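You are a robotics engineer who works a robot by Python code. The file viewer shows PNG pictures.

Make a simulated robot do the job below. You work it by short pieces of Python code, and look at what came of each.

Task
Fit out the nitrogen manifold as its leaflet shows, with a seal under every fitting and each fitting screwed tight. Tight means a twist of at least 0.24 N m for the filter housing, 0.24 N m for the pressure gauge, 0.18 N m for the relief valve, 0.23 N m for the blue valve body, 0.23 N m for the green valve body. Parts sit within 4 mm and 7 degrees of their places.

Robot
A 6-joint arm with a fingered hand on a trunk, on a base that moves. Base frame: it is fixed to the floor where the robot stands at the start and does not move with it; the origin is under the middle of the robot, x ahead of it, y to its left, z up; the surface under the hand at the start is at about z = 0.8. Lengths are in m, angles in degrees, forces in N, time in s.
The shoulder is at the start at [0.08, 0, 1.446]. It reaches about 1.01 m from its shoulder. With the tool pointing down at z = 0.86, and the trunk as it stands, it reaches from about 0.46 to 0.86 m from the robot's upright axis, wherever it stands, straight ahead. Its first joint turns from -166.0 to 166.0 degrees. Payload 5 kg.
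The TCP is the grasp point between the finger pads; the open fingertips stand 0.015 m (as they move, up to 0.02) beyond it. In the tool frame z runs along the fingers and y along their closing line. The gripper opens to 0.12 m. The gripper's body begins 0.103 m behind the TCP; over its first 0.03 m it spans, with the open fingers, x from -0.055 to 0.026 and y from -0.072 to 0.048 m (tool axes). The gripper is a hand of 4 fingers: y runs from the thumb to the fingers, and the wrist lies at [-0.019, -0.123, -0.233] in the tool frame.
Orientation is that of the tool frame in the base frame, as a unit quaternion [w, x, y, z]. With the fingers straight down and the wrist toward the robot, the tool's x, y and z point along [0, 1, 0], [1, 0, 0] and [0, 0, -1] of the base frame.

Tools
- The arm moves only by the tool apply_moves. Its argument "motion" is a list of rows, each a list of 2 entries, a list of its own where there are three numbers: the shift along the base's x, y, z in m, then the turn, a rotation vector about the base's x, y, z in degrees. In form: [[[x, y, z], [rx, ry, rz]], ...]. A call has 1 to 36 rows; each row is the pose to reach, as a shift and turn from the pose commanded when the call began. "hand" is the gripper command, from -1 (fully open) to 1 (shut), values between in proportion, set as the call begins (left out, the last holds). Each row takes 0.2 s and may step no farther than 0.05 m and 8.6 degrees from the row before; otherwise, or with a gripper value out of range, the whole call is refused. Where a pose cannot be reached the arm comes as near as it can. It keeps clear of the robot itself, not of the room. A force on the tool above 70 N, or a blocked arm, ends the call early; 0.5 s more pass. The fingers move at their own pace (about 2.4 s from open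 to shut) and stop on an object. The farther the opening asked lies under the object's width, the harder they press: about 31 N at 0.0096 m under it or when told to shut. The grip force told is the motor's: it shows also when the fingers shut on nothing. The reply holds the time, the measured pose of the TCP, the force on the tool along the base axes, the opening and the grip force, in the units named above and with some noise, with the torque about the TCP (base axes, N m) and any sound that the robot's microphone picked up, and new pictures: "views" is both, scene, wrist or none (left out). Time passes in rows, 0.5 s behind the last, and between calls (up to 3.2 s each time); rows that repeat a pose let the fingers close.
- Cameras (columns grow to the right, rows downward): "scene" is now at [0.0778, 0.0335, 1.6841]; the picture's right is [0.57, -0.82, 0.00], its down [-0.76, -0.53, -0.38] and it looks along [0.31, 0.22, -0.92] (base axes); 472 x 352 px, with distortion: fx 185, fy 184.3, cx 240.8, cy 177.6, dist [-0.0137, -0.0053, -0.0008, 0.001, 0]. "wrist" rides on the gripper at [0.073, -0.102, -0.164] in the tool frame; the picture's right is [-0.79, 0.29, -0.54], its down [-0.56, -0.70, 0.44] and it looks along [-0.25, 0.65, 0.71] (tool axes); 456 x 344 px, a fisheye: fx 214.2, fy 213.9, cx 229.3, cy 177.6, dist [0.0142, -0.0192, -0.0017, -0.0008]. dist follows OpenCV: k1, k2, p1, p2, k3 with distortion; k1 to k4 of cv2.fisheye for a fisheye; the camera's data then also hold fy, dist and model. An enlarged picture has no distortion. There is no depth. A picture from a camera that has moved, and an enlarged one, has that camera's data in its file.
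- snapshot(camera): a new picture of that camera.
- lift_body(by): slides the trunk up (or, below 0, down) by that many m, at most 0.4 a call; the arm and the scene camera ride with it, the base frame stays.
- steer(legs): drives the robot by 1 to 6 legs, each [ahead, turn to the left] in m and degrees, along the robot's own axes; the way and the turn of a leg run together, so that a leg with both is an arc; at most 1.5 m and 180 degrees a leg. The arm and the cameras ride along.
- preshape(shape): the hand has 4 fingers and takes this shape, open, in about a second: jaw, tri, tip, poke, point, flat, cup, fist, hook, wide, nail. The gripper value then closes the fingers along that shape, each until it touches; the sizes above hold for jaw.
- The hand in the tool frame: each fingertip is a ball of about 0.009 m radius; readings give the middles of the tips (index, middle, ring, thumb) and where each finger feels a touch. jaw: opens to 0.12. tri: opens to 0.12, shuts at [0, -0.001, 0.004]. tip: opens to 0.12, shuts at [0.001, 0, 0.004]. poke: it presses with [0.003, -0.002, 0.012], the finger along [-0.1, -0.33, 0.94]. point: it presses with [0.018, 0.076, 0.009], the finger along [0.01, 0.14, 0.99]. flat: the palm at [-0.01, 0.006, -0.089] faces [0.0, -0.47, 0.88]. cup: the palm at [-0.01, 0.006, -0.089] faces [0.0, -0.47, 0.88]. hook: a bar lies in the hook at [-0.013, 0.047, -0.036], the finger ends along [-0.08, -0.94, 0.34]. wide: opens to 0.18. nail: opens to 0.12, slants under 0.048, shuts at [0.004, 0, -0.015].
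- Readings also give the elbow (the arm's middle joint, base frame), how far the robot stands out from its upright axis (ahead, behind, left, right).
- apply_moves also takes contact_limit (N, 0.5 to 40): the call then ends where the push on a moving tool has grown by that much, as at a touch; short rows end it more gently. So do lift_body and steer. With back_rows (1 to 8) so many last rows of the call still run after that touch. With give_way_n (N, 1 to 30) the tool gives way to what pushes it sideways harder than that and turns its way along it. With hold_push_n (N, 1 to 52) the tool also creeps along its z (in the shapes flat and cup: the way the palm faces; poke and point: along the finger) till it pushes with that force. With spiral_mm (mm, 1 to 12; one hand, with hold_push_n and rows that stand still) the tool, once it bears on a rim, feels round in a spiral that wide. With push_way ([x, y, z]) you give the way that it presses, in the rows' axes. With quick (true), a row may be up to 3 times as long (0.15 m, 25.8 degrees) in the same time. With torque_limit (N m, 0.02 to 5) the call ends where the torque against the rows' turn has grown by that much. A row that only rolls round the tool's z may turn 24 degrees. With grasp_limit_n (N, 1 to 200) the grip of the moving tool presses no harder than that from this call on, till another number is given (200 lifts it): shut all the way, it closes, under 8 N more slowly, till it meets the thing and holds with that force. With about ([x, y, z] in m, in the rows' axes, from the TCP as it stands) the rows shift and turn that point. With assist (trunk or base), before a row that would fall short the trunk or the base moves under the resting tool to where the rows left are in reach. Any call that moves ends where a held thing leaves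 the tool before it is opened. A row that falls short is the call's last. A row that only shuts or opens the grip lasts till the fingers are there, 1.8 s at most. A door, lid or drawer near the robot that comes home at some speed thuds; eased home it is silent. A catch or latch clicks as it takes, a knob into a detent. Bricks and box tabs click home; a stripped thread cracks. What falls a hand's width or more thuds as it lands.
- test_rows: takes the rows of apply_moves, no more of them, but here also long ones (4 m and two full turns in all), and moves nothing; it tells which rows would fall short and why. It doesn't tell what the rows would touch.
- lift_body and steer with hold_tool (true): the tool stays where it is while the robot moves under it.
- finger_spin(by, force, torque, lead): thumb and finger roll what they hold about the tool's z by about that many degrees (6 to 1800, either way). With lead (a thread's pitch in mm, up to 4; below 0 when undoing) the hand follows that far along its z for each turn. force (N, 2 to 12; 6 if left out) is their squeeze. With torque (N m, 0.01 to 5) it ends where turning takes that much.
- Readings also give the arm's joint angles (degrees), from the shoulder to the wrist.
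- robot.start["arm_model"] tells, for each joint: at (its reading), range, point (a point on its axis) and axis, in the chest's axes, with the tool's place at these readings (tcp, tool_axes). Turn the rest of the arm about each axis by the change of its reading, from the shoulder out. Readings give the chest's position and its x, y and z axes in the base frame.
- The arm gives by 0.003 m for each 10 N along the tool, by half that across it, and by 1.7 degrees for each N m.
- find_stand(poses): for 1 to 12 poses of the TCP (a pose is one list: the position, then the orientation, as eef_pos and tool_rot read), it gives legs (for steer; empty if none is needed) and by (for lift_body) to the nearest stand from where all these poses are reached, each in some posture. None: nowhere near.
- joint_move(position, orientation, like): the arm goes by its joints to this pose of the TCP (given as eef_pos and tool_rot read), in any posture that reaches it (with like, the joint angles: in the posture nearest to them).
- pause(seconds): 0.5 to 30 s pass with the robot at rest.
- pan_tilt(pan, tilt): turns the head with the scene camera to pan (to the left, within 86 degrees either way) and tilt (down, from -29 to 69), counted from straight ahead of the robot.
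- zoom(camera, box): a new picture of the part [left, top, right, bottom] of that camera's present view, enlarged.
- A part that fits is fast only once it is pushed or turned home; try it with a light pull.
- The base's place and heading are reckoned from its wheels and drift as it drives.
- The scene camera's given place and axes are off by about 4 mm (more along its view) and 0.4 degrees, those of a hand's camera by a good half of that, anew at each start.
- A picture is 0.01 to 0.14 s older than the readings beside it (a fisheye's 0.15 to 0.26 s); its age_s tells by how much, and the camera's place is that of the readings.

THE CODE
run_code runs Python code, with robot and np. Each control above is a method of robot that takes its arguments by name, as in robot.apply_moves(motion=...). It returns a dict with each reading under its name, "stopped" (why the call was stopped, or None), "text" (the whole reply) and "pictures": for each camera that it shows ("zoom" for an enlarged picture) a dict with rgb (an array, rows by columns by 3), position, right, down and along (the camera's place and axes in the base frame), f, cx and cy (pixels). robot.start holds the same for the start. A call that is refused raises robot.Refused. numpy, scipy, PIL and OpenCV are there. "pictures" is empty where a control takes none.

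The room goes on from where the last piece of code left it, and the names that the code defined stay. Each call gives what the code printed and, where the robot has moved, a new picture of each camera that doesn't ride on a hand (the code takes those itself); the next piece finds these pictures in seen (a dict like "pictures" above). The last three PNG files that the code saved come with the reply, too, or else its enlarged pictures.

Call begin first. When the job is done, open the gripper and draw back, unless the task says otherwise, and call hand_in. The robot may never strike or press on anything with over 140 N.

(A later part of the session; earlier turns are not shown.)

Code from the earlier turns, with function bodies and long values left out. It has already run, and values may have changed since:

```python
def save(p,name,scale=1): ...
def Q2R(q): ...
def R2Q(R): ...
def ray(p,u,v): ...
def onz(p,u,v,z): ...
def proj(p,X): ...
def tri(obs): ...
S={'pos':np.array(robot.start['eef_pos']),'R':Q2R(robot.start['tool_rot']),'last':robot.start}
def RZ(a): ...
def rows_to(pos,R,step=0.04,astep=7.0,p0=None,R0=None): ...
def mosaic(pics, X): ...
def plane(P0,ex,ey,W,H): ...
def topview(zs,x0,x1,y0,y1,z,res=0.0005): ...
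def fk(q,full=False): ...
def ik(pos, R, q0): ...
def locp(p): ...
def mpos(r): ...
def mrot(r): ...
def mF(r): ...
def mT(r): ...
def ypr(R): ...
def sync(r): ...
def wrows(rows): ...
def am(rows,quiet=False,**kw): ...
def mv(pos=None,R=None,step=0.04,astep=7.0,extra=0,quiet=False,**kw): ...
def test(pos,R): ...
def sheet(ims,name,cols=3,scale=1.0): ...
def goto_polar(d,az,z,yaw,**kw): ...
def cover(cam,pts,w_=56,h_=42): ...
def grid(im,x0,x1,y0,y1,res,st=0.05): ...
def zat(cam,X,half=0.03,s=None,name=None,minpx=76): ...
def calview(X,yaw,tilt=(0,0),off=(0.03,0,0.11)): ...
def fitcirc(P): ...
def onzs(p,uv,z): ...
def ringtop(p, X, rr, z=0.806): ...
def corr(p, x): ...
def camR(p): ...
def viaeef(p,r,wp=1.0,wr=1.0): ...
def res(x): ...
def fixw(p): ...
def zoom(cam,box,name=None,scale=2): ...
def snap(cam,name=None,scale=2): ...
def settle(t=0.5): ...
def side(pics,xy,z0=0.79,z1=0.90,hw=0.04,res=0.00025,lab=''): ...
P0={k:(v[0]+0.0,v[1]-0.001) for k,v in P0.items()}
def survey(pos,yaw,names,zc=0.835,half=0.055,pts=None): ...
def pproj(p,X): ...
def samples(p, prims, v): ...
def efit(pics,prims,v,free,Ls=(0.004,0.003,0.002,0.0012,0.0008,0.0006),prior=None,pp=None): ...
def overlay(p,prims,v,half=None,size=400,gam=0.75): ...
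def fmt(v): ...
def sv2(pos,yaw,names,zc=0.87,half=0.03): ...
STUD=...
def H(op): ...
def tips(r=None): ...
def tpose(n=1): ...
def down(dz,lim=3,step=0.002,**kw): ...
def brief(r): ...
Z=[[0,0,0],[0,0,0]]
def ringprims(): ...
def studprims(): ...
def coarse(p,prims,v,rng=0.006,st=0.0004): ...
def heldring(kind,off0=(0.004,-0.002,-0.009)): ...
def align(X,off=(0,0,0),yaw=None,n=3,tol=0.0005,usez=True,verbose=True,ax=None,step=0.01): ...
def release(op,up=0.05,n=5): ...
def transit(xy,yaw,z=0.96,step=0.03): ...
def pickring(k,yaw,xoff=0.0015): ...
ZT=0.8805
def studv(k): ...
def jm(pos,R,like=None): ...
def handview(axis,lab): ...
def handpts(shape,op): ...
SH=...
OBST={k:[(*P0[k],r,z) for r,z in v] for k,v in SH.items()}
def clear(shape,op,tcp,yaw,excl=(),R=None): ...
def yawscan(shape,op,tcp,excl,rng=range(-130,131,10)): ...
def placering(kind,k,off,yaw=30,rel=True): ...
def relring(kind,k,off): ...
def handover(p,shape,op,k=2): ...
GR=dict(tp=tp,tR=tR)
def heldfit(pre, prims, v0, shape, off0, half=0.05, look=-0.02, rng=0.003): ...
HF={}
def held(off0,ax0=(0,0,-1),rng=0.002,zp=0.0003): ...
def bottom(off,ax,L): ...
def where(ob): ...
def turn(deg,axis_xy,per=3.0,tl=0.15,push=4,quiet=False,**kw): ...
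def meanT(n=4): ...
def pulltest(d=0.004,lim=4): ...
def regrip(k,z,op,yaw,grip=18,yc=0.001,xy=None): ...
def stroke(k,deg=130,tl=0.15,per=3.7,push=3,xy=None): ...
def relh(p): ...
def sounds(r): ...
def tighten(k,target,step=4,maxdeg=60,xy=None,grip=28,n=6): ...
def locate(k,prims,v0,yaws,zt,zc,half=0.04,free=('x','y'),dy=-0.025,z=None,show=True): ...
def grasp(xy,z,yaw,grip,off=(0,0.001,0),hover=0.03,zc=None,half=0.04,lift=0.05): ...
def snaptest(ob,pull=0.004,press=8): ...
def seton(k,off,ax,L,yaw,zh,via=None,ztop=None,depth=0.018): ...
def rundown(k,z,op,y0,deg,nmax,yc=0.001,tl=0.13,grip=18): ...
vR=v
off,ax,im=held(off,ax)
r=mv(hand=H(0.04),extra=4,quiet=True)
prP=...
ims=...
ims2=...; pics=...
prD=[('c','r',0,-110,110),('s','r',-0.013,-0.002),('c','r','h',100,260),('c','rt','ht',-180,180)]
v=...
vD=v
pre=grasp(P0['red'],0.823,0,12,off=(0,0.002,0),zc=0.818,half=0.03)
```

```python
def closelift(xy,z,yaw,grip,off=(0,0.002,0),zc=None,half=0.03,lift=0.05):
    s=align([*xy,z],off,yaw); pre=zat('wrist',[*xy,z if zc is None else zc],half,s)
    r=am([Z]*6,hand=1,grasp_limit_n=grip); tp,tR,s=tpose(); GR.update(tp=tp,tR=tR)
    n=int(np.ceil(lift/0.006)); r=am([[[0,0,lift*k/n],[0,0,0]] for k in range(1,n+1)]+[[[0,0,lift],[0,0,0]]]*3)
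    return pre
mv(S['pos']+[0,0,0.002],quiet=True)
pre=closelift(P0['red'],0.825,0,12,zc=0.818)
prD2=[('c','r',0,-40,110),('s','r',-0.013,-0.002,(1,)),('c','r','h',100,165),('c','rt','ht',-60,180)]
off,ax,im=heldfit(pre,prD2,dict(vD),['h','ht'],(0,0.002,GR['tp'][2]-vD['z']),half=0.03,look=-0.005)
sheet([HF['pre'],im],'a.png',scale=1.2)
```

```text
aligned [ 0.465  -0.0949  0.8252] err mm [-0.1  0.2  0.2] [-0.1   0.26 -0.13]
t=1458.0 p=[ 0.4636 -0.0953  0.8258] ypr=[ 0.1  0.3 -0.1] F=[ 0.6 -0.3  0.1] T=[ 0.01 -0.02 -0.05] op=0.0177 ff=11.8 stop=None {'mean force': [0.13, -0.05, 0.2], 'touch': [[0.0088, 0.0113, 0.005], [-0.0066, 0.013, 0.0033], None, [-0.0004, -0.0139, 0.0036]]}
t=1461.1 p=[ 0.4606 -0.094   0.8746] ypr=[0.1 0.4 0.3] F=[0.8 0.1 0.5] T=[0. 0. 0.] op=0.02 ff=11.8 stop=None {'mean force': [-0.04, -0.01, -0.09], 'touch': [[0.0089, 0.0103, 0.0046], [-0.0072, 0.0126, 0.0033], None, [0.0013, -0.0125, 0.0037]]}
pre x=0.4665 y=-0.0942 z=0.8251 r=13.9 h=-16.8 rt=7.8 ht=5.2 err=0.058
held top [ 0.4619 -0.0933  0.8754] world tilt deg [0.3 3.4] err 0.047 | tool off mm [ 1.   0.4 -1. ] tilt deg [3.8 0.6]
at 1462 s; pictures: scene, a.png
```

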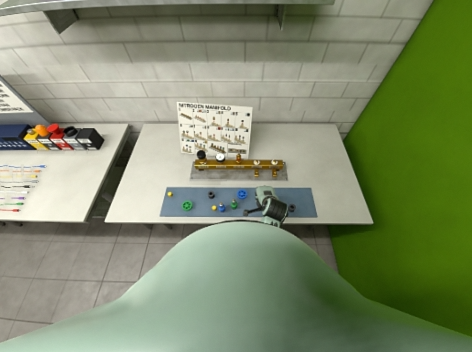

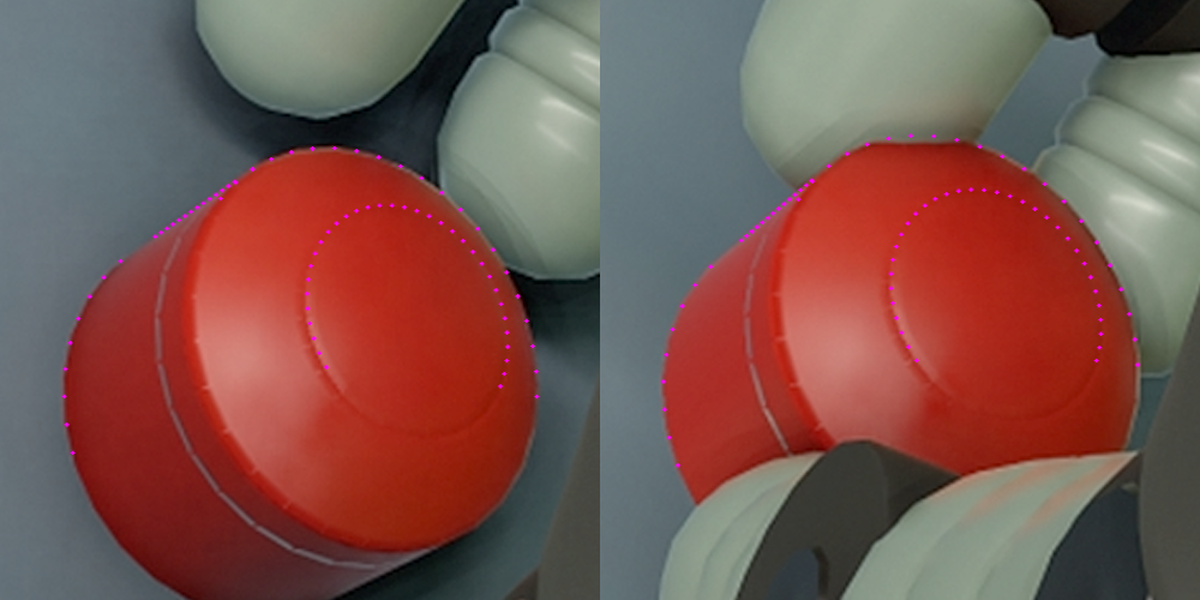

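```python
OBST.pop('red'); STUD['rp']=(0.7241,0.0093)
off,ax,ob,c=seton('rp',off,ax,0.018,20,0.99,ztop=0.934,depth=0.022)
```

```text
held top [0.7255 0.01   0.9722] world tilt deg [-1.4  3.1] err 0.045 | tool off mm [-0.   0.5 -1. ] tilt deg [ 3.3 -0.1]
bottom in tool [-0.0011  0.0005  0.017 ]
aligned [0.7229 0.0102 0.9381] err mm [-1.2  0.9 -0.9] [19.82 -1.18  3.2 ]
t=1477.0 p=[0.7225 0.0091 0.9398] ypr=[19.9 -1.1  3.1] F=[0.6 0.1 1.8] T=[ 0.01  0.01 -0.01] op=0.0192 ff=11.8 stop=stopped in row 20: the force on the tool changed by as much as was ask {'touch': [[0.0087, 0.0115, 0.0053], [-0.0082, 0.013, 0.0031], None, [-0.0004, -0.013, 0.0031]], 'heard': 'snap'}
  point [0.7233 0.0089 0.9232] ypr [19.8 -1.2  3.1] F [1.4 0.4 1.3] T [ 0.02 -0.02  0.  ]
['heard: snap']
at 1478 s; pictures: scene, a.png
```

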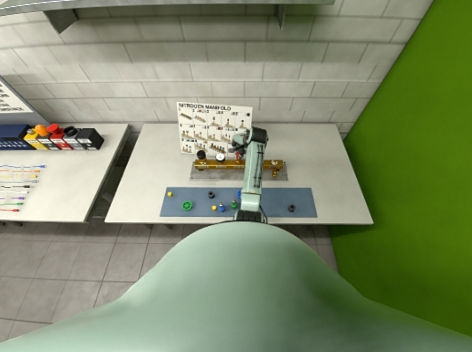

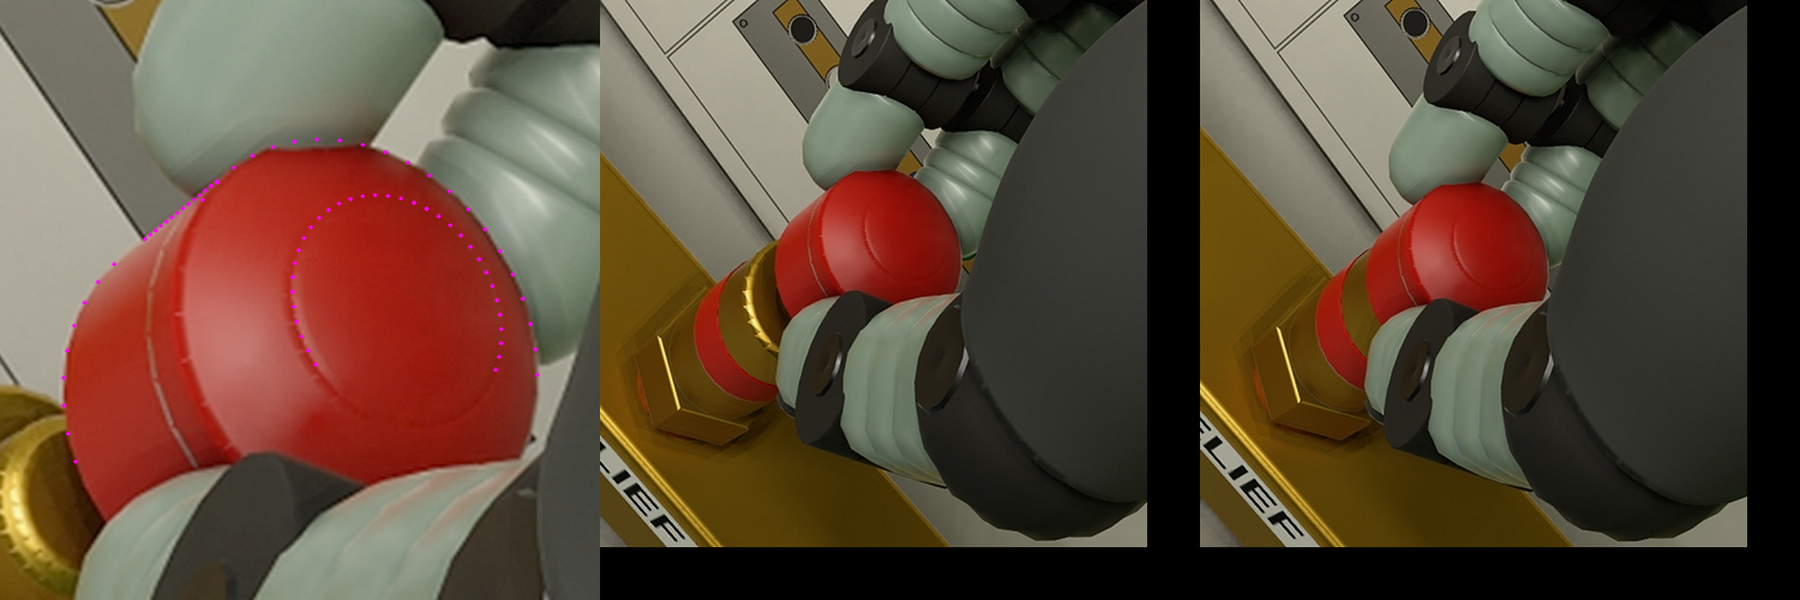

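```python
r=am([Z]*8,True,hold_push_n=7); c,s=where(ob); r=am([Z]*6,True,hold_push_n=1)
snaptest(ob,press=6)
release(0.04,0.05)
OBST['R']=[(*STUD['s3'],0.016,0.885),(*STUD['s3'],0.014,0.947)]
mv(S['pos']+RZ(20).apply([0,-0.04,0]),20,quiet=True); tp,tR,s=tpose(); a=zat('wrist',[*STUD['s3'],0.91],0.045,s)
mv(hand=H(0.048),extra=2,quiet=True)
prV=[('s','r',-0.020,-0.003),('c','r',0,40,90),('c','r',0,-90,-40),('s','rs',0.005,0.032),('c','rs',0.001,110,250),('s','rp',0.040,0.048),('c','r','h',100,260)]
V0=dict(z=0.847,r=0.0168,rs=0.008,rp=0.004,h=-0.023)
vb,picb,imb=locate('bv',prV,dict(V0,x=0.459,y=0.095),(-40,55),0.955,0.855,half=0.05,free=('x','y','z','r','rs','rp','h'),dy=-0.04)
vg,picg,img=locate('gv',prV,dict(V0,x=0.477,y=0.035),(55,-40),0.955,0.855,half=0.05,free=('x','y','z','r','rs','rp','h'),dy=-0.04)
sheet([a]+imb+img,'a.png',cols=3,scale=1.1)
```

```text
point [0.7233 0.0089 0.9216] ypr [19.7 -1.   3.3] F [2.4 0.6 6.7] T [ 0.03  0.02 -0.03]
  point [0.7242 0.0083 0.921 ] ypr [19.7 -1.3  3.2] F [0.9 0.6 1.2] T [ 0.04 -0.   -0.02]
  point [0.7242 0.0084 0.921 ] ypr [19.7 -1.3  3.2] F [1.4 0.3 1.1] T [-0.01 -0.   -0.1 ]
  point [0.7239 0.0095 0.9213] ypr [19.7 -1.4  3.1] F [ 1.6  0.  -3.3] T [-0.02  0.03  0.02]
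pull [ 1.6  0.  -3.3] rose 0.2 []
  point [0.7238 0.0104 0.9214] ypr [19.7 -1.   3.3] F [0.3 0.5 5.8] T [ 0.02  0.05 -0.04]
[]
bv z=0.8477 r=16.3 rs=7.9 rp=3.8 h=-23.4 x=0.4597 y=0.0942 err=0.103
gv z=0.8459 r=16.3 rs=7.9 rp=3.8 h=-24.9 x=0.4776 y=0.0323 err=0.131
at 1511 s; pictures: scene, a.png
```

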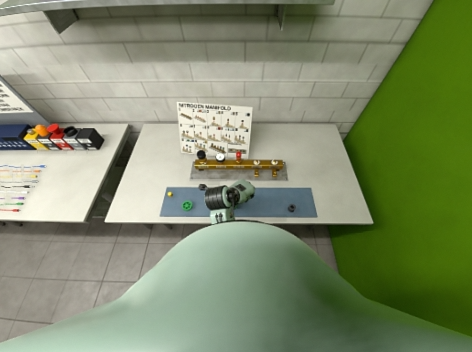

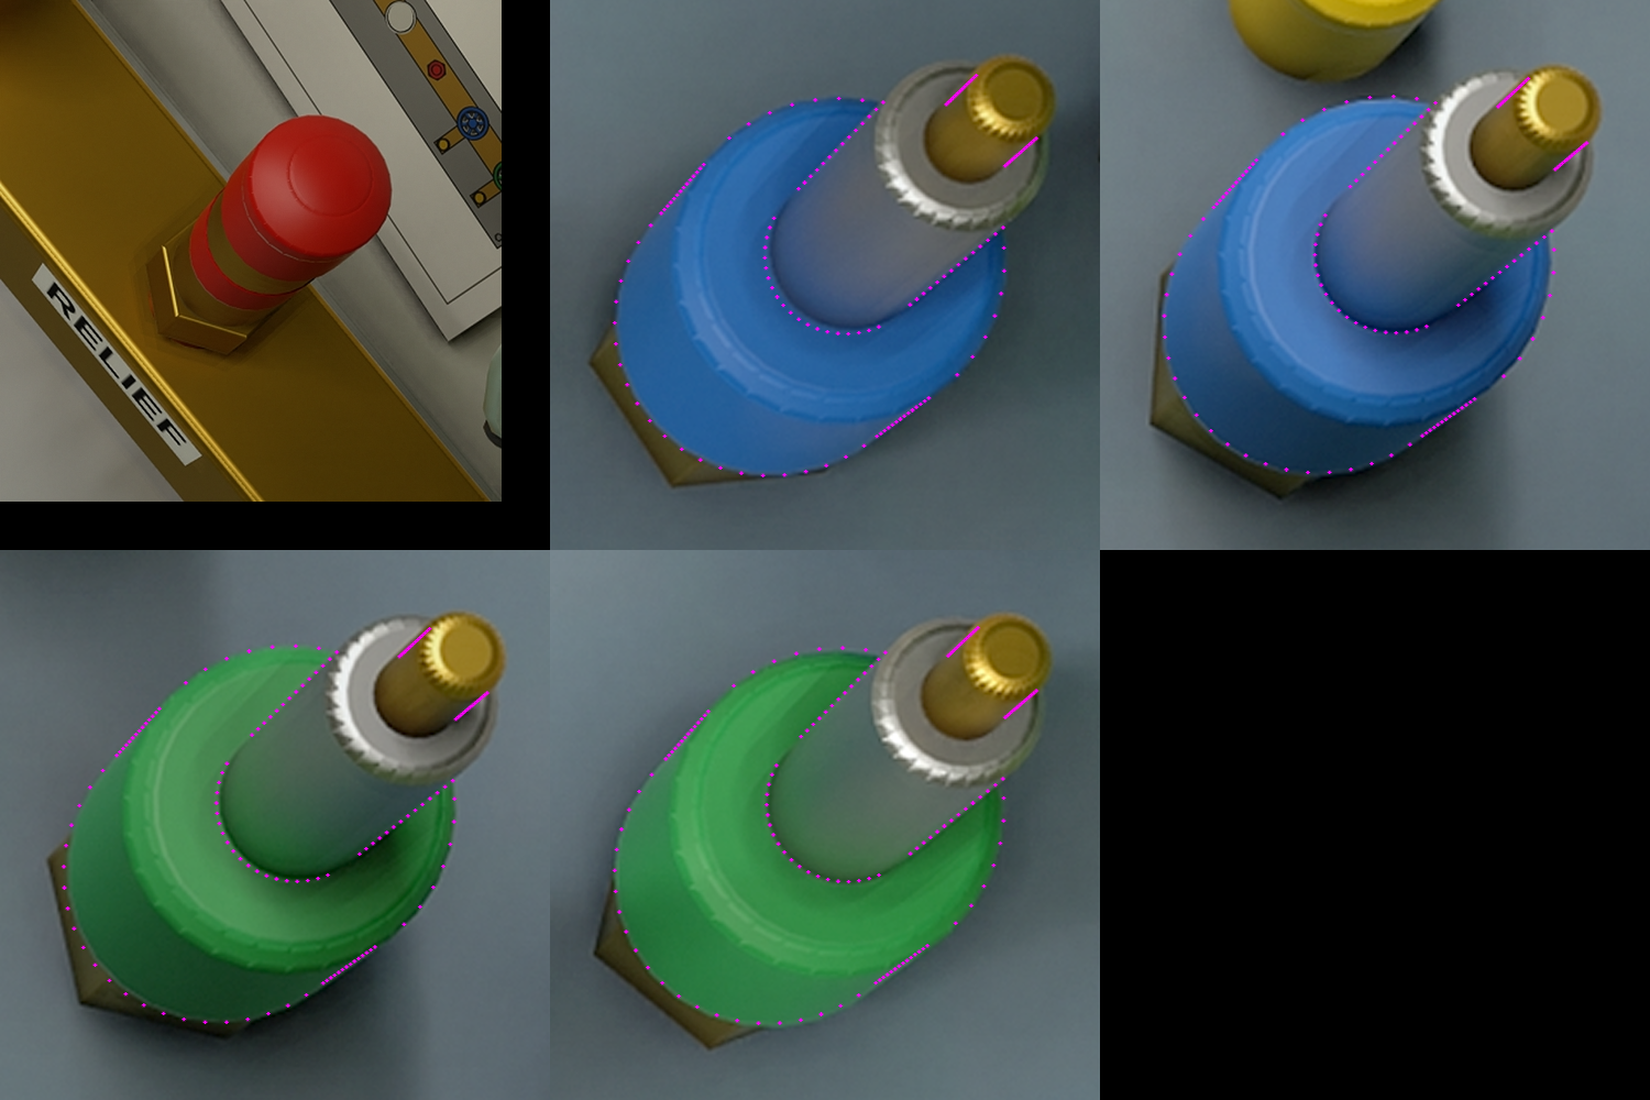

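```python
P0['bv']=(vb['x'],vb['y']); P0['gv']=(vg['x'],vg['y'])
P0.update(yB=(0.4675,0.136),sA=(0.540,0.156),bw=(0.547,-0.008),gw=(0.479,0.277),yA=(0.551,0.374))
for k in('bv','gv','yB','sA','bw','gw','yA'): OBST[k]=[(*P0[k],r,z) for r,z in SH[k]]
yawscan('tri',0.046,[*P0['bv'],0.842],('bv',))
yawscan('tri',0.046,[*P0['gv'],0.842],('gv',))
yawscan('tri',0.046,[*STUD['s4'],0.902],())
OBST['V4']=[(*STUD['s4'],0.0175,0.908),(*STUD['s4'],0.008,0.945),(*STUD['s4'],0.004,0.96)]
yawscan('tri',0.046,[*STUD['s5'],0.902],()); OBST.pop('V4')
for y in(-20,0,20): print(y,test([*P0['bv'],0.842],y),'|',test([*P0['gv'],0.842],y))
for y in(60,50,-70,-80): print(y,test([*STUD['s4'],0.902],y)[:60],'|',test([*STUD['s5'],0.902],y)[:60])
```

```text
('bv',) -130:4 -120:1 -110:-0 -100:-1 -90:-3 -80:-2 -70:-9 -60:-13 -50:-9 -40:-2 -30:3 -20:2 -10:6 0:11 10:13 20:10 30:5 40:1 50:-1 60:-1 70:-1 80:0 90:-1 100:-4 110:-5 120:-2 130:3
('gv',) -130:23 -120:18 -110:11 -100:4 -90:-1 -80:-4 -70:-5 -60:-2 -50:3 -40:9 -30:16 -20:14 -10:14 0:16 10:18 20:22 30:27 40:22 50:16 60:9 70:3 80:-1 90:-3 100:-2 110:-9 120:-13 130:-9
() -130:42 -120:35 -110:29 -100:25 -90:24 -80:26 -70:30 -60:36 -50:43 -40:52 -30:60 -20:68 -10:75 0:70 10:64 20:58 30:51 40:43 50:37 60:32 70:30 80:24 90:17 100:14 110:16 120:22 130:30
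() -130:42 -120:36 -110:30 -100:27 -90:26 -80:27 -70:31 -60:36 -50:43 -40:50 -30:58 -20:66 -10:72 0:68 10:62 20:56 30:49 40:43 50:38 60:34 70:32 80:30 90:24 100:20 110:22 120:27 130:33
-20 every row is in reach | every row is in reach
0 every row is in reach | every row is in reach
20 every row is in reach | every row is in reach
60 every row is in reach | every row is in reach
50 every row is in reach | every row is in reach
-70 every row is in reach | every row is in reach
-80 every row is in reach | every row is in reach
at 1511 s; pictures: scene
```

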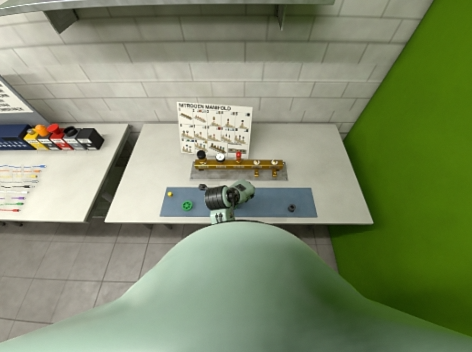

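```python
mv([*P0['gv'],0.955],30,step=0.02,hand=H(0.046),extra=2,quiet=True)
pre=grasp(P0['gv'],0.842,30,18,off=(0,0.002,0),hover=0.075,zc=0.848,half=0.05,lift=0.07)
prV2=[('s','r',-0.020,-0.003,(1,)),('c','r',0,40,90),('s','rs',0.005,0.022,(1,)),('c','rs',0.001,110,200),('c','r','h',100,170)]
vG_=dict(vg,z=0.847,h=-0.024)
off,ax,im=heldfit(pre,prV2,vG_,['h','r'],(0,0.002,GR['tp'][2]-vG_['z']),half=0.045,look=-0.005)
sheet([HF['pre'],im,pre],'a.png',scale=1.1)
```

```text
aligned [0.4781 0.0311 0.8422] err mm [ 0.6 -1.2  0.2] [29.78  0.29 -0.03]
t=1527.3 p=[0.4765 0.0295 0.8419] ypr=[29.9  0.3  0. ] F=[-0.2  0.1  0.2] T=[ 0.04  0.01 -0.02] op=0.0225 ff=15.8 stop=None {'mean force': [0.11, 0.06, 0.0], 'touch': [[0.0088, 0.0154, 0.0049], [-0.0081, 0.0139, 0.0036], None, [-0.0002, -0.0151, 0.0041]]}
t=1530.9 p=[0.477  0.0308 0.9122] ypr=[29.9  0.3  0. ] F=[ 0.2 -0.1 -1.9] T=[0. 0. 0.] op=0.022 ff=18.7 stop=None {'mean force': [0.24, 0.03, -1.76], 'touch': [[0.0087, 0.0155, 0.0046], [-0.0079, 0.0145, 0.0039], None, [0.0009, -0.0152, 0.0044]]}
pre z=0.8470 r=16.0 rs=7.9 rp=3.8 h=-24.8 x=0.4777 y=0.0335 err=0.086
held top [0.4766 0.0339 0.9177] world tilt deg [0.2 1.1] err 0.043 | tool off mm [ 2.2  1.1 -5. ] tilt deg [0.6 1. ]
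at 1531 s; pictures: scene, a.png
```

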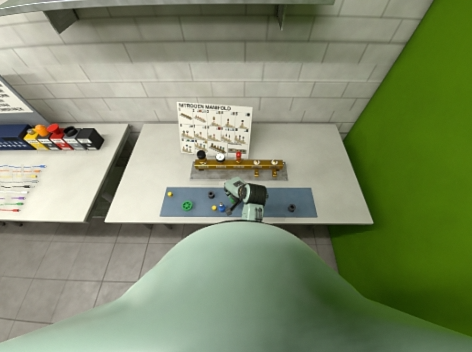

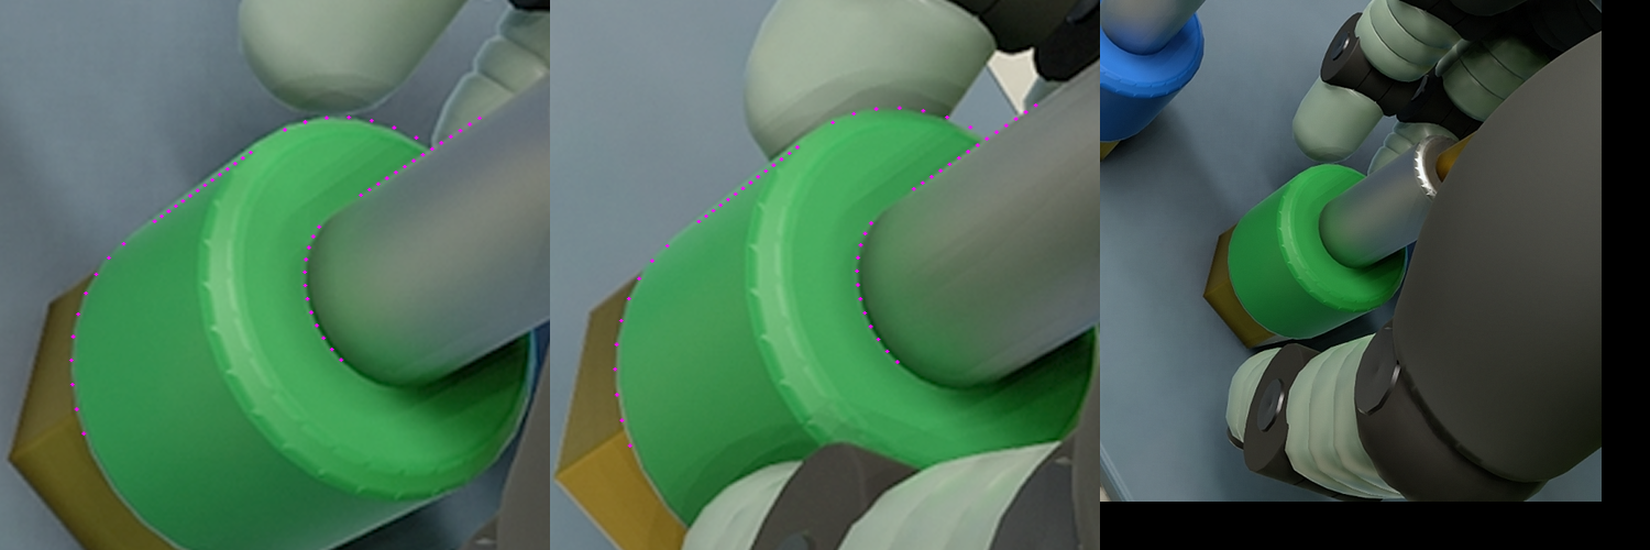

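```python
OBST.pop('gv')
def seton(k,off,ax,L,yaw,zh,via=None,ztop=None,depth=0.018,bias=(0,0,0),axk=1.0):
    ztop=ZT if ztop is None else ztop
    if via is not None: transit(via,(yaw+ypr(S['R'])[0])/2,z=zh,step=0.025)
    transit(STUD[k],yaw,z=zh,step=0.02)
    ob=bottom(off,ax,L)
    mv([*STUD[k],ztop+0.02+ob[2]],yaw,step=0.01,extra=1,quiet=True)
    off,ax,im1=held(off,ax); a2=np.array([ax[0]*axk,ax[1]*axk,ax[2]]); ob=bottom(off,a2,L)+bias; print('bottom in tool',ob)
    s=align([*STUD[k],ztop+0.005],ob,yaw,ax=a2 if np.hypot(*a2[:2])>0.014 else None,n=4)
    a=zat('wrist',[*STUD[k],ztop+0.015],0.045,s)
    r=down(depth,4,0.001); c,s=where(ob); print(sounds(r))
    b=zat('wrist',[*STUD[k],ztop+0.005],0.045,s)
    sheet([im1,a,b],'a.png',scale=1.2)
    return off,ax,ob,c
off,ax,ob,c=seton('s5',off,ax,0.040,50,0.97,via=[0.58,-0.12],bias=(-0.0005,0,0),axk=0.6)
```

```text
held top [ 0.7207 -0.1882  0.9393] world tilt deg [0.1 1. ] err 0.065 | tool off mm [ 2.3  1.2 -5. ] tilt deg [0.6 1. ]
bottom in tool [0.0015 0.0007 0.035 ]
aligned [ 0.7211 -0.1907  0.8856] err mm [-0.3 -0.1  0.1] [49.94 -0.02  0.18]
t=1544.4 p=[ 0.722  -0.1912  0.904 ] ypr=[50.   0.1  0.4] F=[ 0.6  0.1 -3. ] T=[ 0.07 -0.08  0.05] op=0.0211 ff=18.2 stop=stopped in row 18: the force on the tool changed by as much as was ask {'touch': [[0.0085, 0.0148, 0.0045], [-0.008, 0.014, 0.005], None, [0.0008, -0.0161, 0.0044]]}
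  point [ 0.7216 -0.1896  0.8695] ypr [50.3 -0.3 -0. ] F [ 1.2  0.2 -2.7] T [ 0.11 -0.09 -0.02]
[]
at 1545 s; pictures: scene, a.png
```

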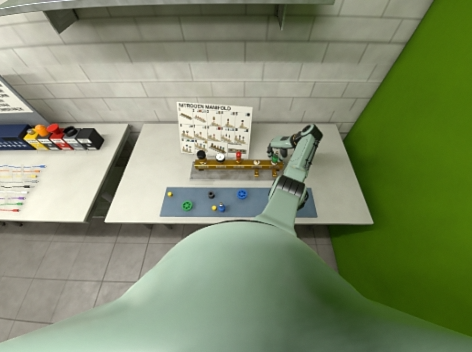

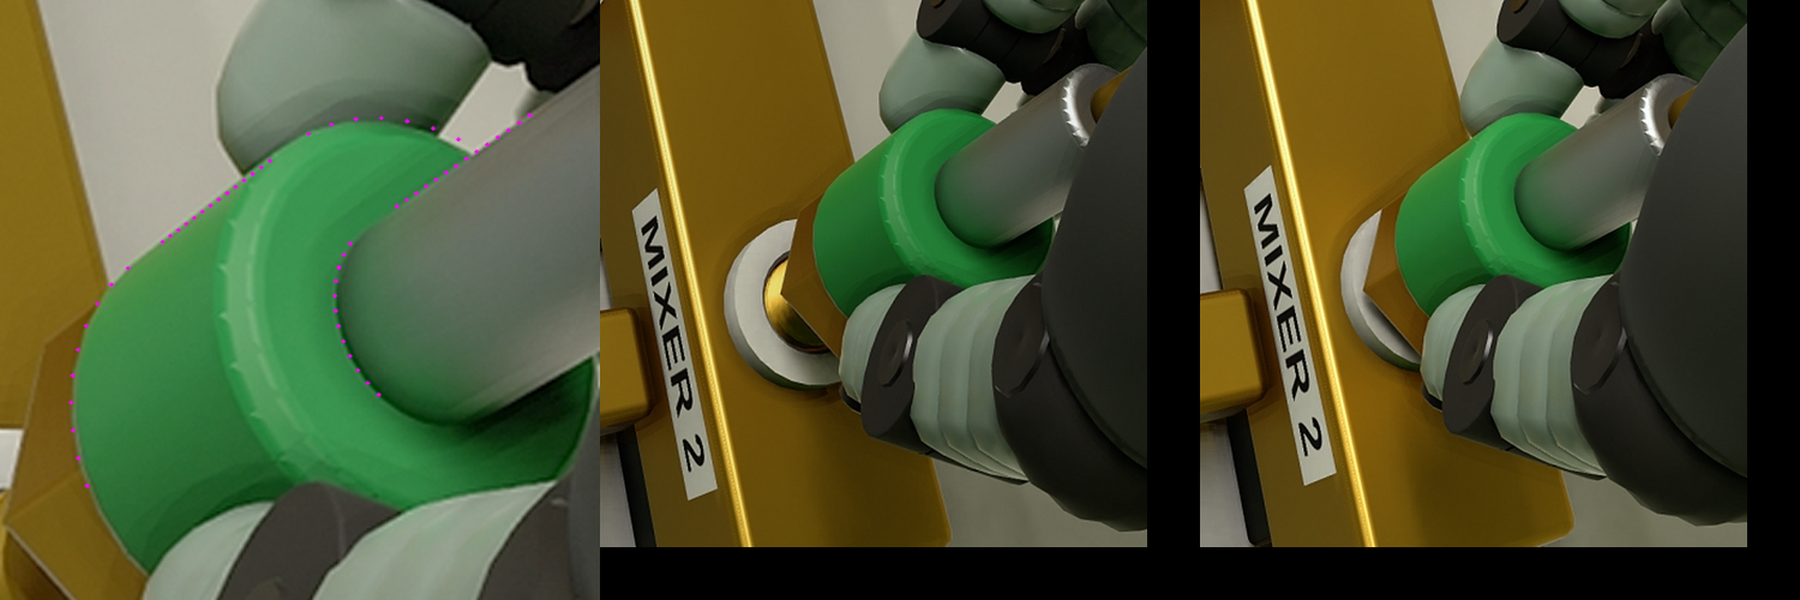

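```python
r=am([Z]*8,hold_push_n=5); c,s=where(ob)
for j in range(2):
    r,T=stroke('s5',64,0.13,3,4)
    if r['stopped']: break
if not r['stopped']: done=rundown('s5',0.902,0.046,52,130,9,yc=0.002,tl=0.13)
zat('wrist',[*STUD['s5'],0.89],0.04,name='a.png');
```

```text
t=1546.7 p=[ 0.722  -0.1909  0.9035] ypr=[50.5 -0.1 -0.1] F=[2.3 0.8 2.7] T=[ 0.07 -0.06  0.  ] op=0.0212 ff=18.1 stop=None {'mean force': [2.2, 0.49, 2.14], 'touch': [[0.0094, 0.015, 0.005], [-0.0075, 0.0145, 0.0049], None, [-0.0006, -0.0166, 0.0032]]}
  point [ 0.7219 -0.1899  0.8693] ypr [50.4 -0.1 -0. ] F [1.9 0.4 3.4] T [ 0.1  -0.07 -0.02]
stroke 50->-14 z=0.9037 T0=[ 0.07 -0.05  0.  ] T=[ 0.007 -0.057  0.052] F=[0.7 0.7 2.6] op=0.021 stop=None []
stroke -14->-78 z=0.9039 T0=[ 0.02 -0.04  0.02] T=[-0.026 -0.046 -0.03 ] F=[4.  0.6 0.8] op=0.021 stop=None []
stroke 52->-78 z=0.9016 T0=[ 0.01 -0.03  0.05] T=[0.024 0.008 0.032] F=[ 2.4 -0.2  2.4] op=0.025 stop=None []
stroke 52->-78 z=0.9001 T0=[ 0.01 -0.   -0.01] T=[0.01  0.002 0.008] F=[-0.1  3.4  3.7] op=0.0263 stop=None []
stroke 52->-78 z=0.8997 T0=[-0.01  0.01  0.  ] T=[-0.026 -0.023  0.012] F=[1.9 1.2 2.6] op=0.0256 stop=None []
stroke 52->-78 z=0.9018 T0=[ 0.05 -0.02  0.01] T=[ 0.061  0.025 -0.008] F=[1.3 2.9 3.3] op=0.0239 stop=None []
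stroke 52->-78 z=0.9010 T0=[ 0.02 -0.01  0.01] T=[-0.032  0.006  0.018] F=[2.  2.4 2.6] op=0.0232 stop=None []
stroke 52->-78 z=0.9007 T0=[ 0.05 -0.    0.01] T=[-0.004 -0.003  0.023] F=[2.9 0.7 2. ] op=0.0266 stop=None []
stroke 52->-78 z=0.9010 T0=[ 0.   -0.   -0.02] T=[-0.004 -0.016  0.13 ] F=[ 2.6 -0.   2.7] op=0.0261 stop=None []
at 1726 s; pictures: scene, a.png
```

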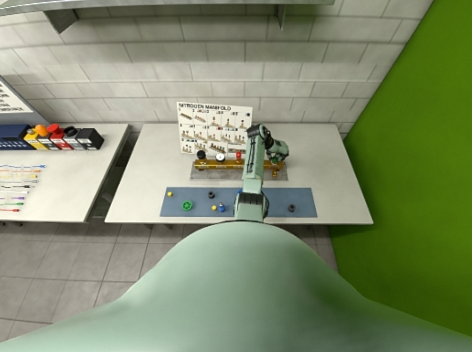

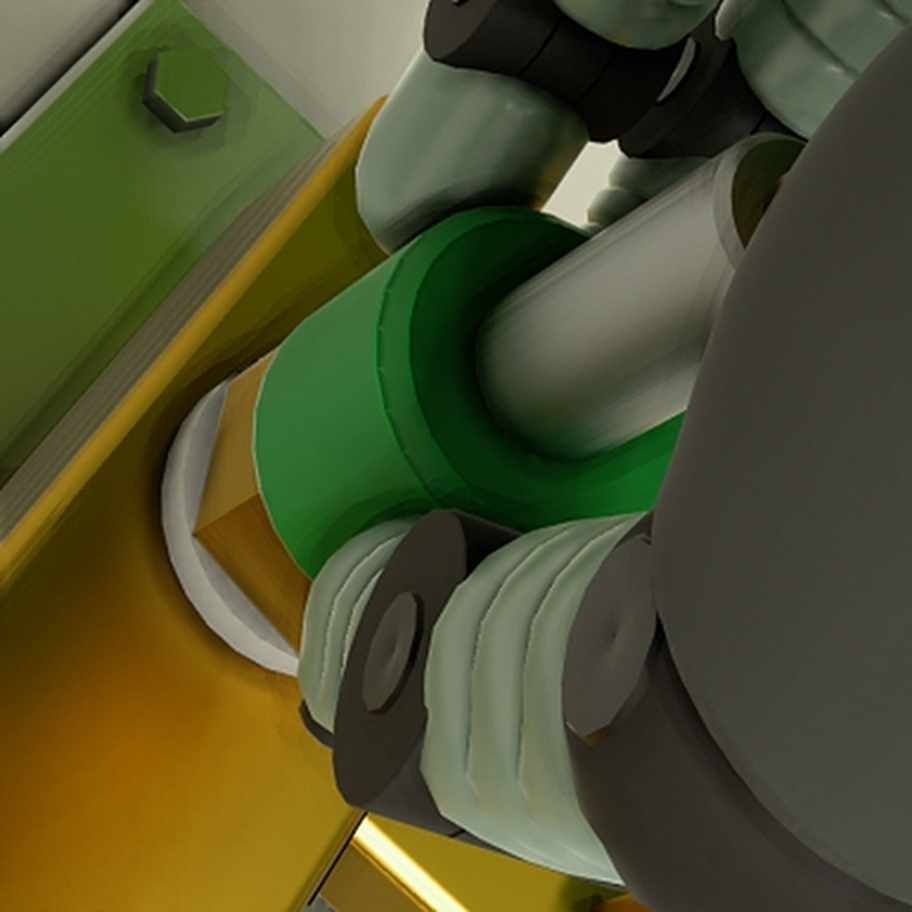

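```python
regrip('s5',0.900,0.046,45,28,0.002)
log=tighten('s5',0.305,4,80)
zat('wrist',[*STUD['s5'],0.89],0.04,name='a.png');
```

```text
yaw 41.2 T=0.111 first=0.08 last3=0.13 F=[ 1.3  2.7 -0.3] ff=27.9 []
  yaw 37.1 T=0.154 first=0.18 last3=0.14 F=[-1.4  0.9  0.1] ff=27.9 []
  yaw 33.0 T=0.181 first=0.17 last3=0.18 F=[ 3.   0.5 -0.2] ff=27.7 []
  yaw 29.3 T=0.213 first=0.22 last3=0.22 F=[ 1.1 -0.3 -0.2] ff=28.0 []
  yaw 25.1 T=0.201 first=0.24 last3=0.18 F=[ 2.8  0.1 -0.2] ff=28.3 []
  yaw 21.6 T=0.234 first=0.23 last3=0.23 F=[-1.   2.7 -1.8] ff=27.7 []
  yaw 17.7 T=0.276 first=0.26 last3=0.26 F=[-1.2  0.3 -1.6] ff=27.4 []
  yaw 13.4 T=0.304 first=0.33 last3=0.30 F=[ 1.8  2.4 -1.6] ff=27.9 []
  yaw 9.6 T=0.296 first=0.32 last3=0.30 F=[ 1.8  3.8 -2.5] ff=28.4 []
  yaw 5.5 T=0.250 first=0.31 last3=0.20 F=[1.1 4.  0.1] ff=27.7 []
  yaw 1.7 T=0.266 first=0.26 last3=0.28 F=[ 1.4  5.7 -0.7] ff=28.2 []
  yaw -2.4 T=0.353 first=0.33 last3=0.36 F=[ 2.3  5.1 -1.7] ff=28.5 []
at 1795 s; pictures: scene, a.png
```

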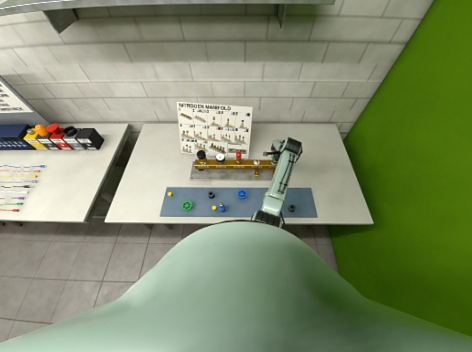

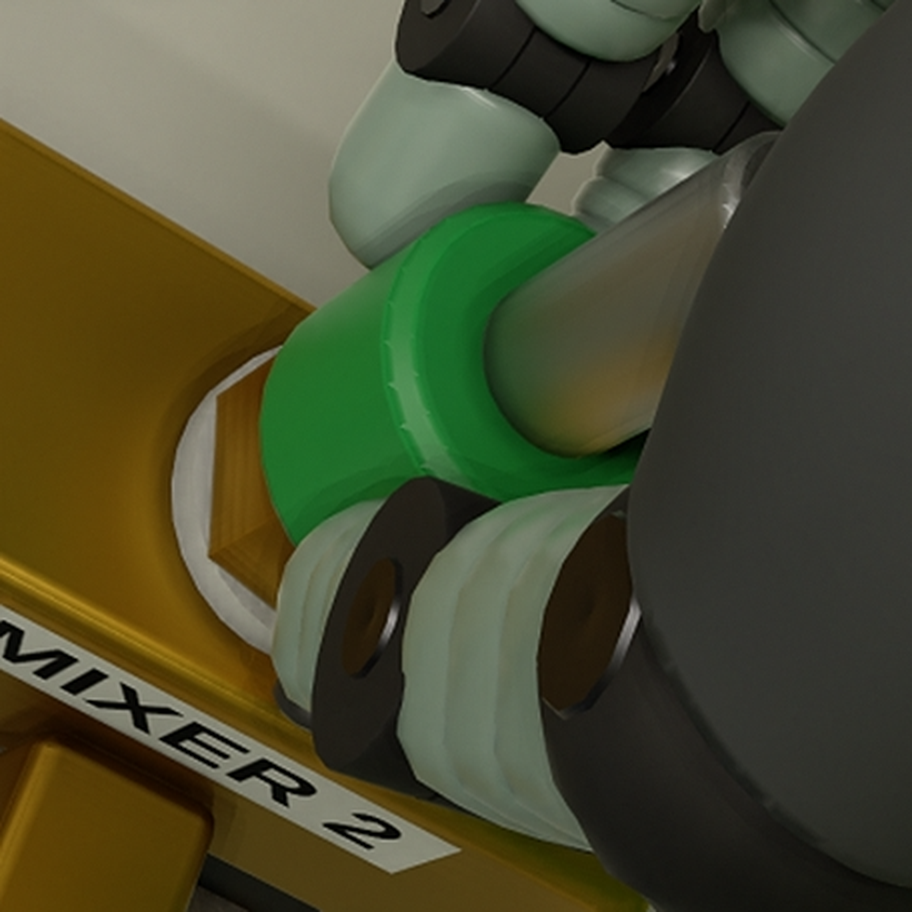

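```python
r=mv(hand=H(0.046),extra=4,quiet=True); print('zero',meanT(6),sounds(r))
am([[[0,0,0.01*k],[0,0,0]] for k in range(1,11)],True)
OBST['V5']=[(*STUD['s5'],0.0175,0.908),(*STUD['s5'],0.008,0.945),(*STUD['s5'],0.004,0.96)]
yawscan('tri',0.046,[*P0['bv'],0.842],('bv',),range(-40,41,5))
yawscan('tri',0.046,[*STUD['s4'],0.902],())
transit([0.58,-0.05],5,z=1.0); transit(P0['bv'],5,z=0.97)
pre=grasp(P0['bv'],0.842,5,18,off=(0,0.002,0),hover=0.075,zc=0.848,half=0.05,lift=0.07)
vB_=dict(vb,z=0.847,h=-0.024)
off,ax,im=heldfit(pre,prV2,vB_,['h','r'],(0,0.002,GR['tp'][2]-vB_['z']),half=0.045,look=-0.005)
sheet([HF['pre'],im,pre],'a.png',scale=1.1)
```

```text
zero (array([-0.0174,  0.01  ,  0.0017]), array([-0.0705, -0.0214, -0.025 ])) []
('bv',) -40:20 -35:22 -30:25 -25:27 -20:30 -15:29 -10:26 -5:23 0:21 5:18 10:15 15:13 20:10 25:7 30:5 35:3 40:1
() -130:38 -120:34 -110:29 -100:25 -90:24 -80:20 -70:22 -60:27 -50:33 -40:37 -30:38 -20:42 -10:47 0:49 10:50 20:52 30:51 40:43 50:37 60:32 70:30 80:24 90:17 100:14 110:16 120:22 130:30
aligned [0.4593 0.0938 0.8428] err mm [-0.5 -0.4  0.8] [ 4.87 -0.07 -0.16]
t=1822.6 p=[0.4572 0.094  0.8422] ypr=[ 5.   0.  -0.2] F=[ 0.6  0.3 -0.5] T=[ 0.    0.   -0.01] op=0.0257 ff=12.8 stop=None {'mean force': [0.25, 0.05, 0.07], 'touch': [[0.0082, 0.014, 0.0057], [-0.009, 0.0145, 0.005], None, [0.0004, -0.0164, 0.0036]]}
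t=1826.2 p=[0.4572 0.0939 0.9106] ypr=[ 5.  -0.1 -0.2] F=[-0.1 -0.5 -1.9] T=[-0.01 -0.   -0.05] op=0.0244 ff=17.9 stop=None {'mean force': [0.12, 0.05, -1.82], 'touch': [[0.0078, 0.0147, 0.0051], [-0.0091, 0.014, 0.0048], None, [0.0009, -0.0159, 0.0028]]}
pre z=0.8470 r=16.3 rs=7.9 rp=3.8 h=-24.0 x=0.4598 y=0.0953 err=0.047
held top [0.458  0.0953 0.9158] world tilt deg [1.1 1.2] err 0.044 | tool off mm [ 1.3  0.4 -4.5] tilt deg [0.9 1.1]
at 1827 s; pictures: scene, a.png
```

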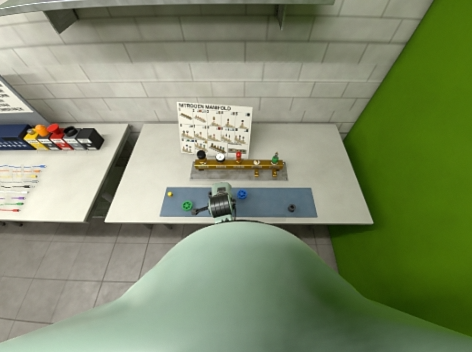

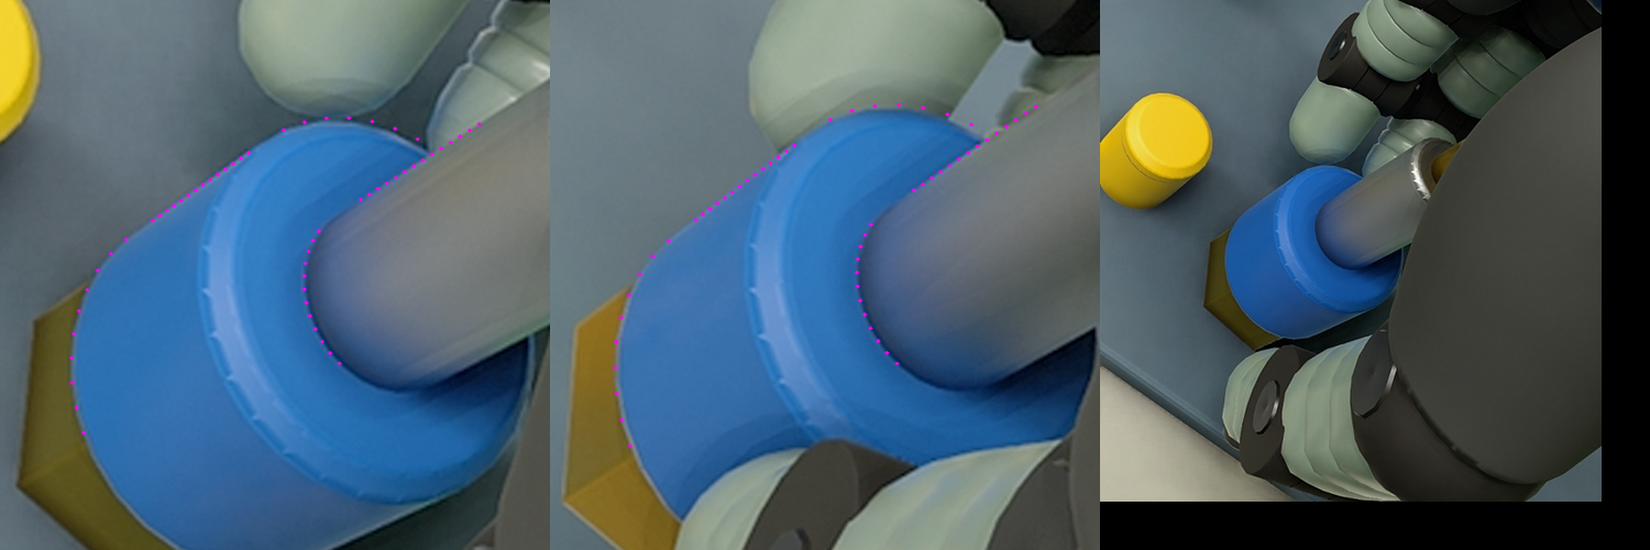

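```python
OBST.pop('bv')
off,ax,ob,c=seton('s4',off,ax,0.040,52,1.0,via=[0.60,-0.09],bias=(-0.0005,0,0),axk=0.6)
```

```text
held top [ 0.7224 -0.0916  0.9401] world tilt deg [-0.1  0.9] err 0.037 | tool off mm [ 1.2  0.2 -4.4] tilt deg [0.7 0.9]
bottom in tool [ 0.0003 -0.0002  0.0356]
aligned [ 0.7226 -0.0904  0.8849] err mm [ 0.1  0.1 -0.6] [52.06  0.12  0.31]
t=1840.3 p=[ 0.7234 -0.0912  0.9055] ypr=[52.3  0.2  0.3] F=[ 1.9  0.9 -1.7] T=[ 0.06 -0.05 -0.02] op=0.0242 ff=17.7 stop=stopped in row 17: the force on the tool changed by as much as was ask {'touch': [[0.0085, 0.0154, 0.0055], [-0.0089, 0.0141, 0.0051], None, [-0.0002, -0.0161, 0.0028]]}
  point [ 0.7224 -0.0911  0.8698] ypr [52.1  0.1  0.4] F [ 2.2  0.4 -2.1] T [-0.01 -0.   -0.02]
[]
at 1841 s; pictures: scene, a.png
```

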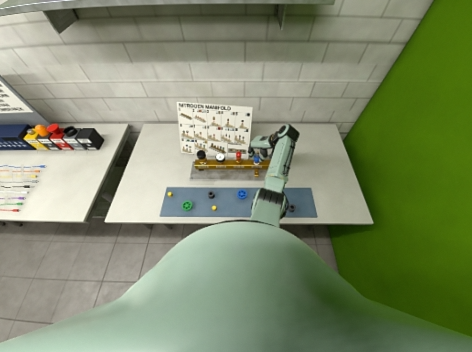

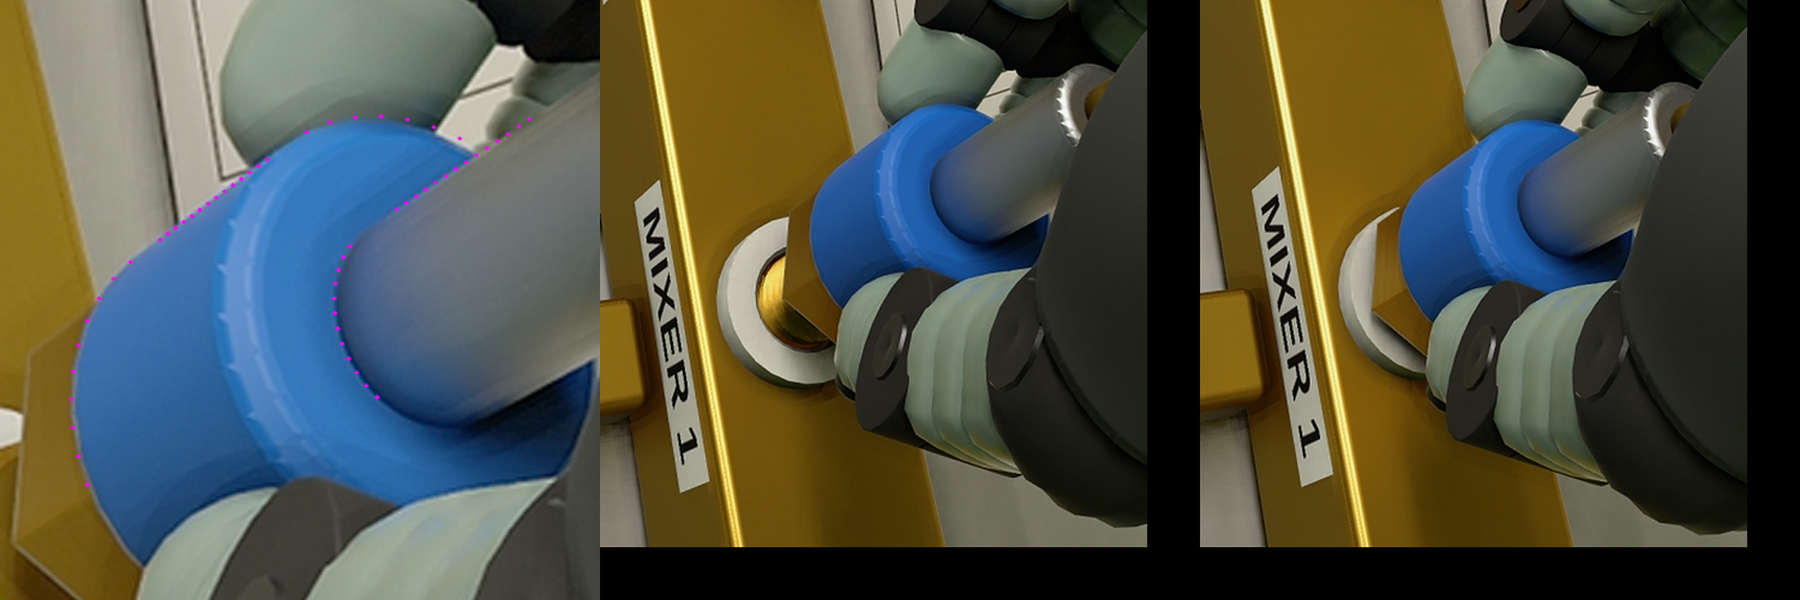

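```python
r=am([Z]*8,hold_push_n=5); c,s=where(ob)
for j in range(2):
    r,T=stroke('s4',60,0.13,3,4)
    if r['stopped']: break
if not r['stopped']: done=rundown('s4',0.901,0.046,56,126,9,yc=0.002,tl=0.13)
zat('wrist',[*STUD['s4'],0.89],0.04,name='a.png');
```

```text
t=1842.5 p=[ 0.7235 -0.0913  0.9052] ypr=[52.1  0.3  0.3] F=[1.7 0.9 3.1] T=[ 0.   -0.02  0.03] op=0.0242 ff=18.0 stop=None {'mean force': [1.9, 0.53, 2.35], 'touch': [[0.0075, 0.0149, 0.0054], [-0.0082, 0.0143, 0.0043], None, [-0.0005, -0.0164, 0.0035]]}
  point [ 0.7227 -0.091   0.8701] ypr [52.   0.3  0.3] F [2.  0.6 3.5] T [ 0.03 -0.04  0.01]
stroke 52->-8 z=0.9050 T0=[ 0.01 -0.04 -0.01] T=[ 0.012 -0.044  0.028] F=[3.2 2.6 2.2] op=0.0249 stop=None []
stroke -8->-68 z=0.9045 T0=[ 0.03 -0.04  0.02] T=[ 0.012 -0.023  0.008] F=[4.9 3.2 1.7] op=0.0253 stop=None []
stroke 56->-70 z=0.8994 T0=[0.01 0.   0.02] T=[-0.041 -0.001  0.035] F=[ 2.6 -0.4  3.8] op=0.0251 stop=None []
stroke 56->-70 z=0.8990 T0=[ 0.02  0.01 -0.01] T=[-0.025 -0.038 -0.002] F=[3.1 0.9 3.4] op=0.0223 stop=None []
stroke 56->-70 z=0.9012 T0=[ 0.03 -0.01  0.03] T=[-0.026 -0.021  0.045] F=[2.3 1.5 3.8] op=0.0237 stop=None []
stroke 56->-70 z=0.8986 T0=[ 0.   -0.    0.03] T=[0.002 0.001 0.025] F=[ 2.1 -2.4  3.7] op=0.0264 stop=None []
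stroke 56->-70 z=0.9000 T0=[ 0.03  0.   -0.02] T=[-0.014 -0.041  0.02 ] F=[1.7 2.8 3.4] op=0.0238 stop=None []
stroke 56->-70 z=0.8997 T0=[ 0.03 -0.01  0.  ] T=[-0.011 -0.01   0.022] F=[2.6 0.5 3.6] op=0.0245 stop=None []
stroke 56->-70 z=0.8995 T0=[ 0.02 -0.02  0.01] T=[ 0.006 -0.029  0.042] F=[4.6 0.9 3.6] op=0.0259 stop=None []
stroke 56->24 z=0.9011 T0=[ 0.05 -0.05 -0.02] T=[ 0.031 -0.052  0.122] F=[1.2 0.6 1.1] op=0.0218 stop=stopped in row 10: the torque grew by the amount asked; the commanded pose is now the measured one []
at 2042 s; pictures: scene, a.png
```

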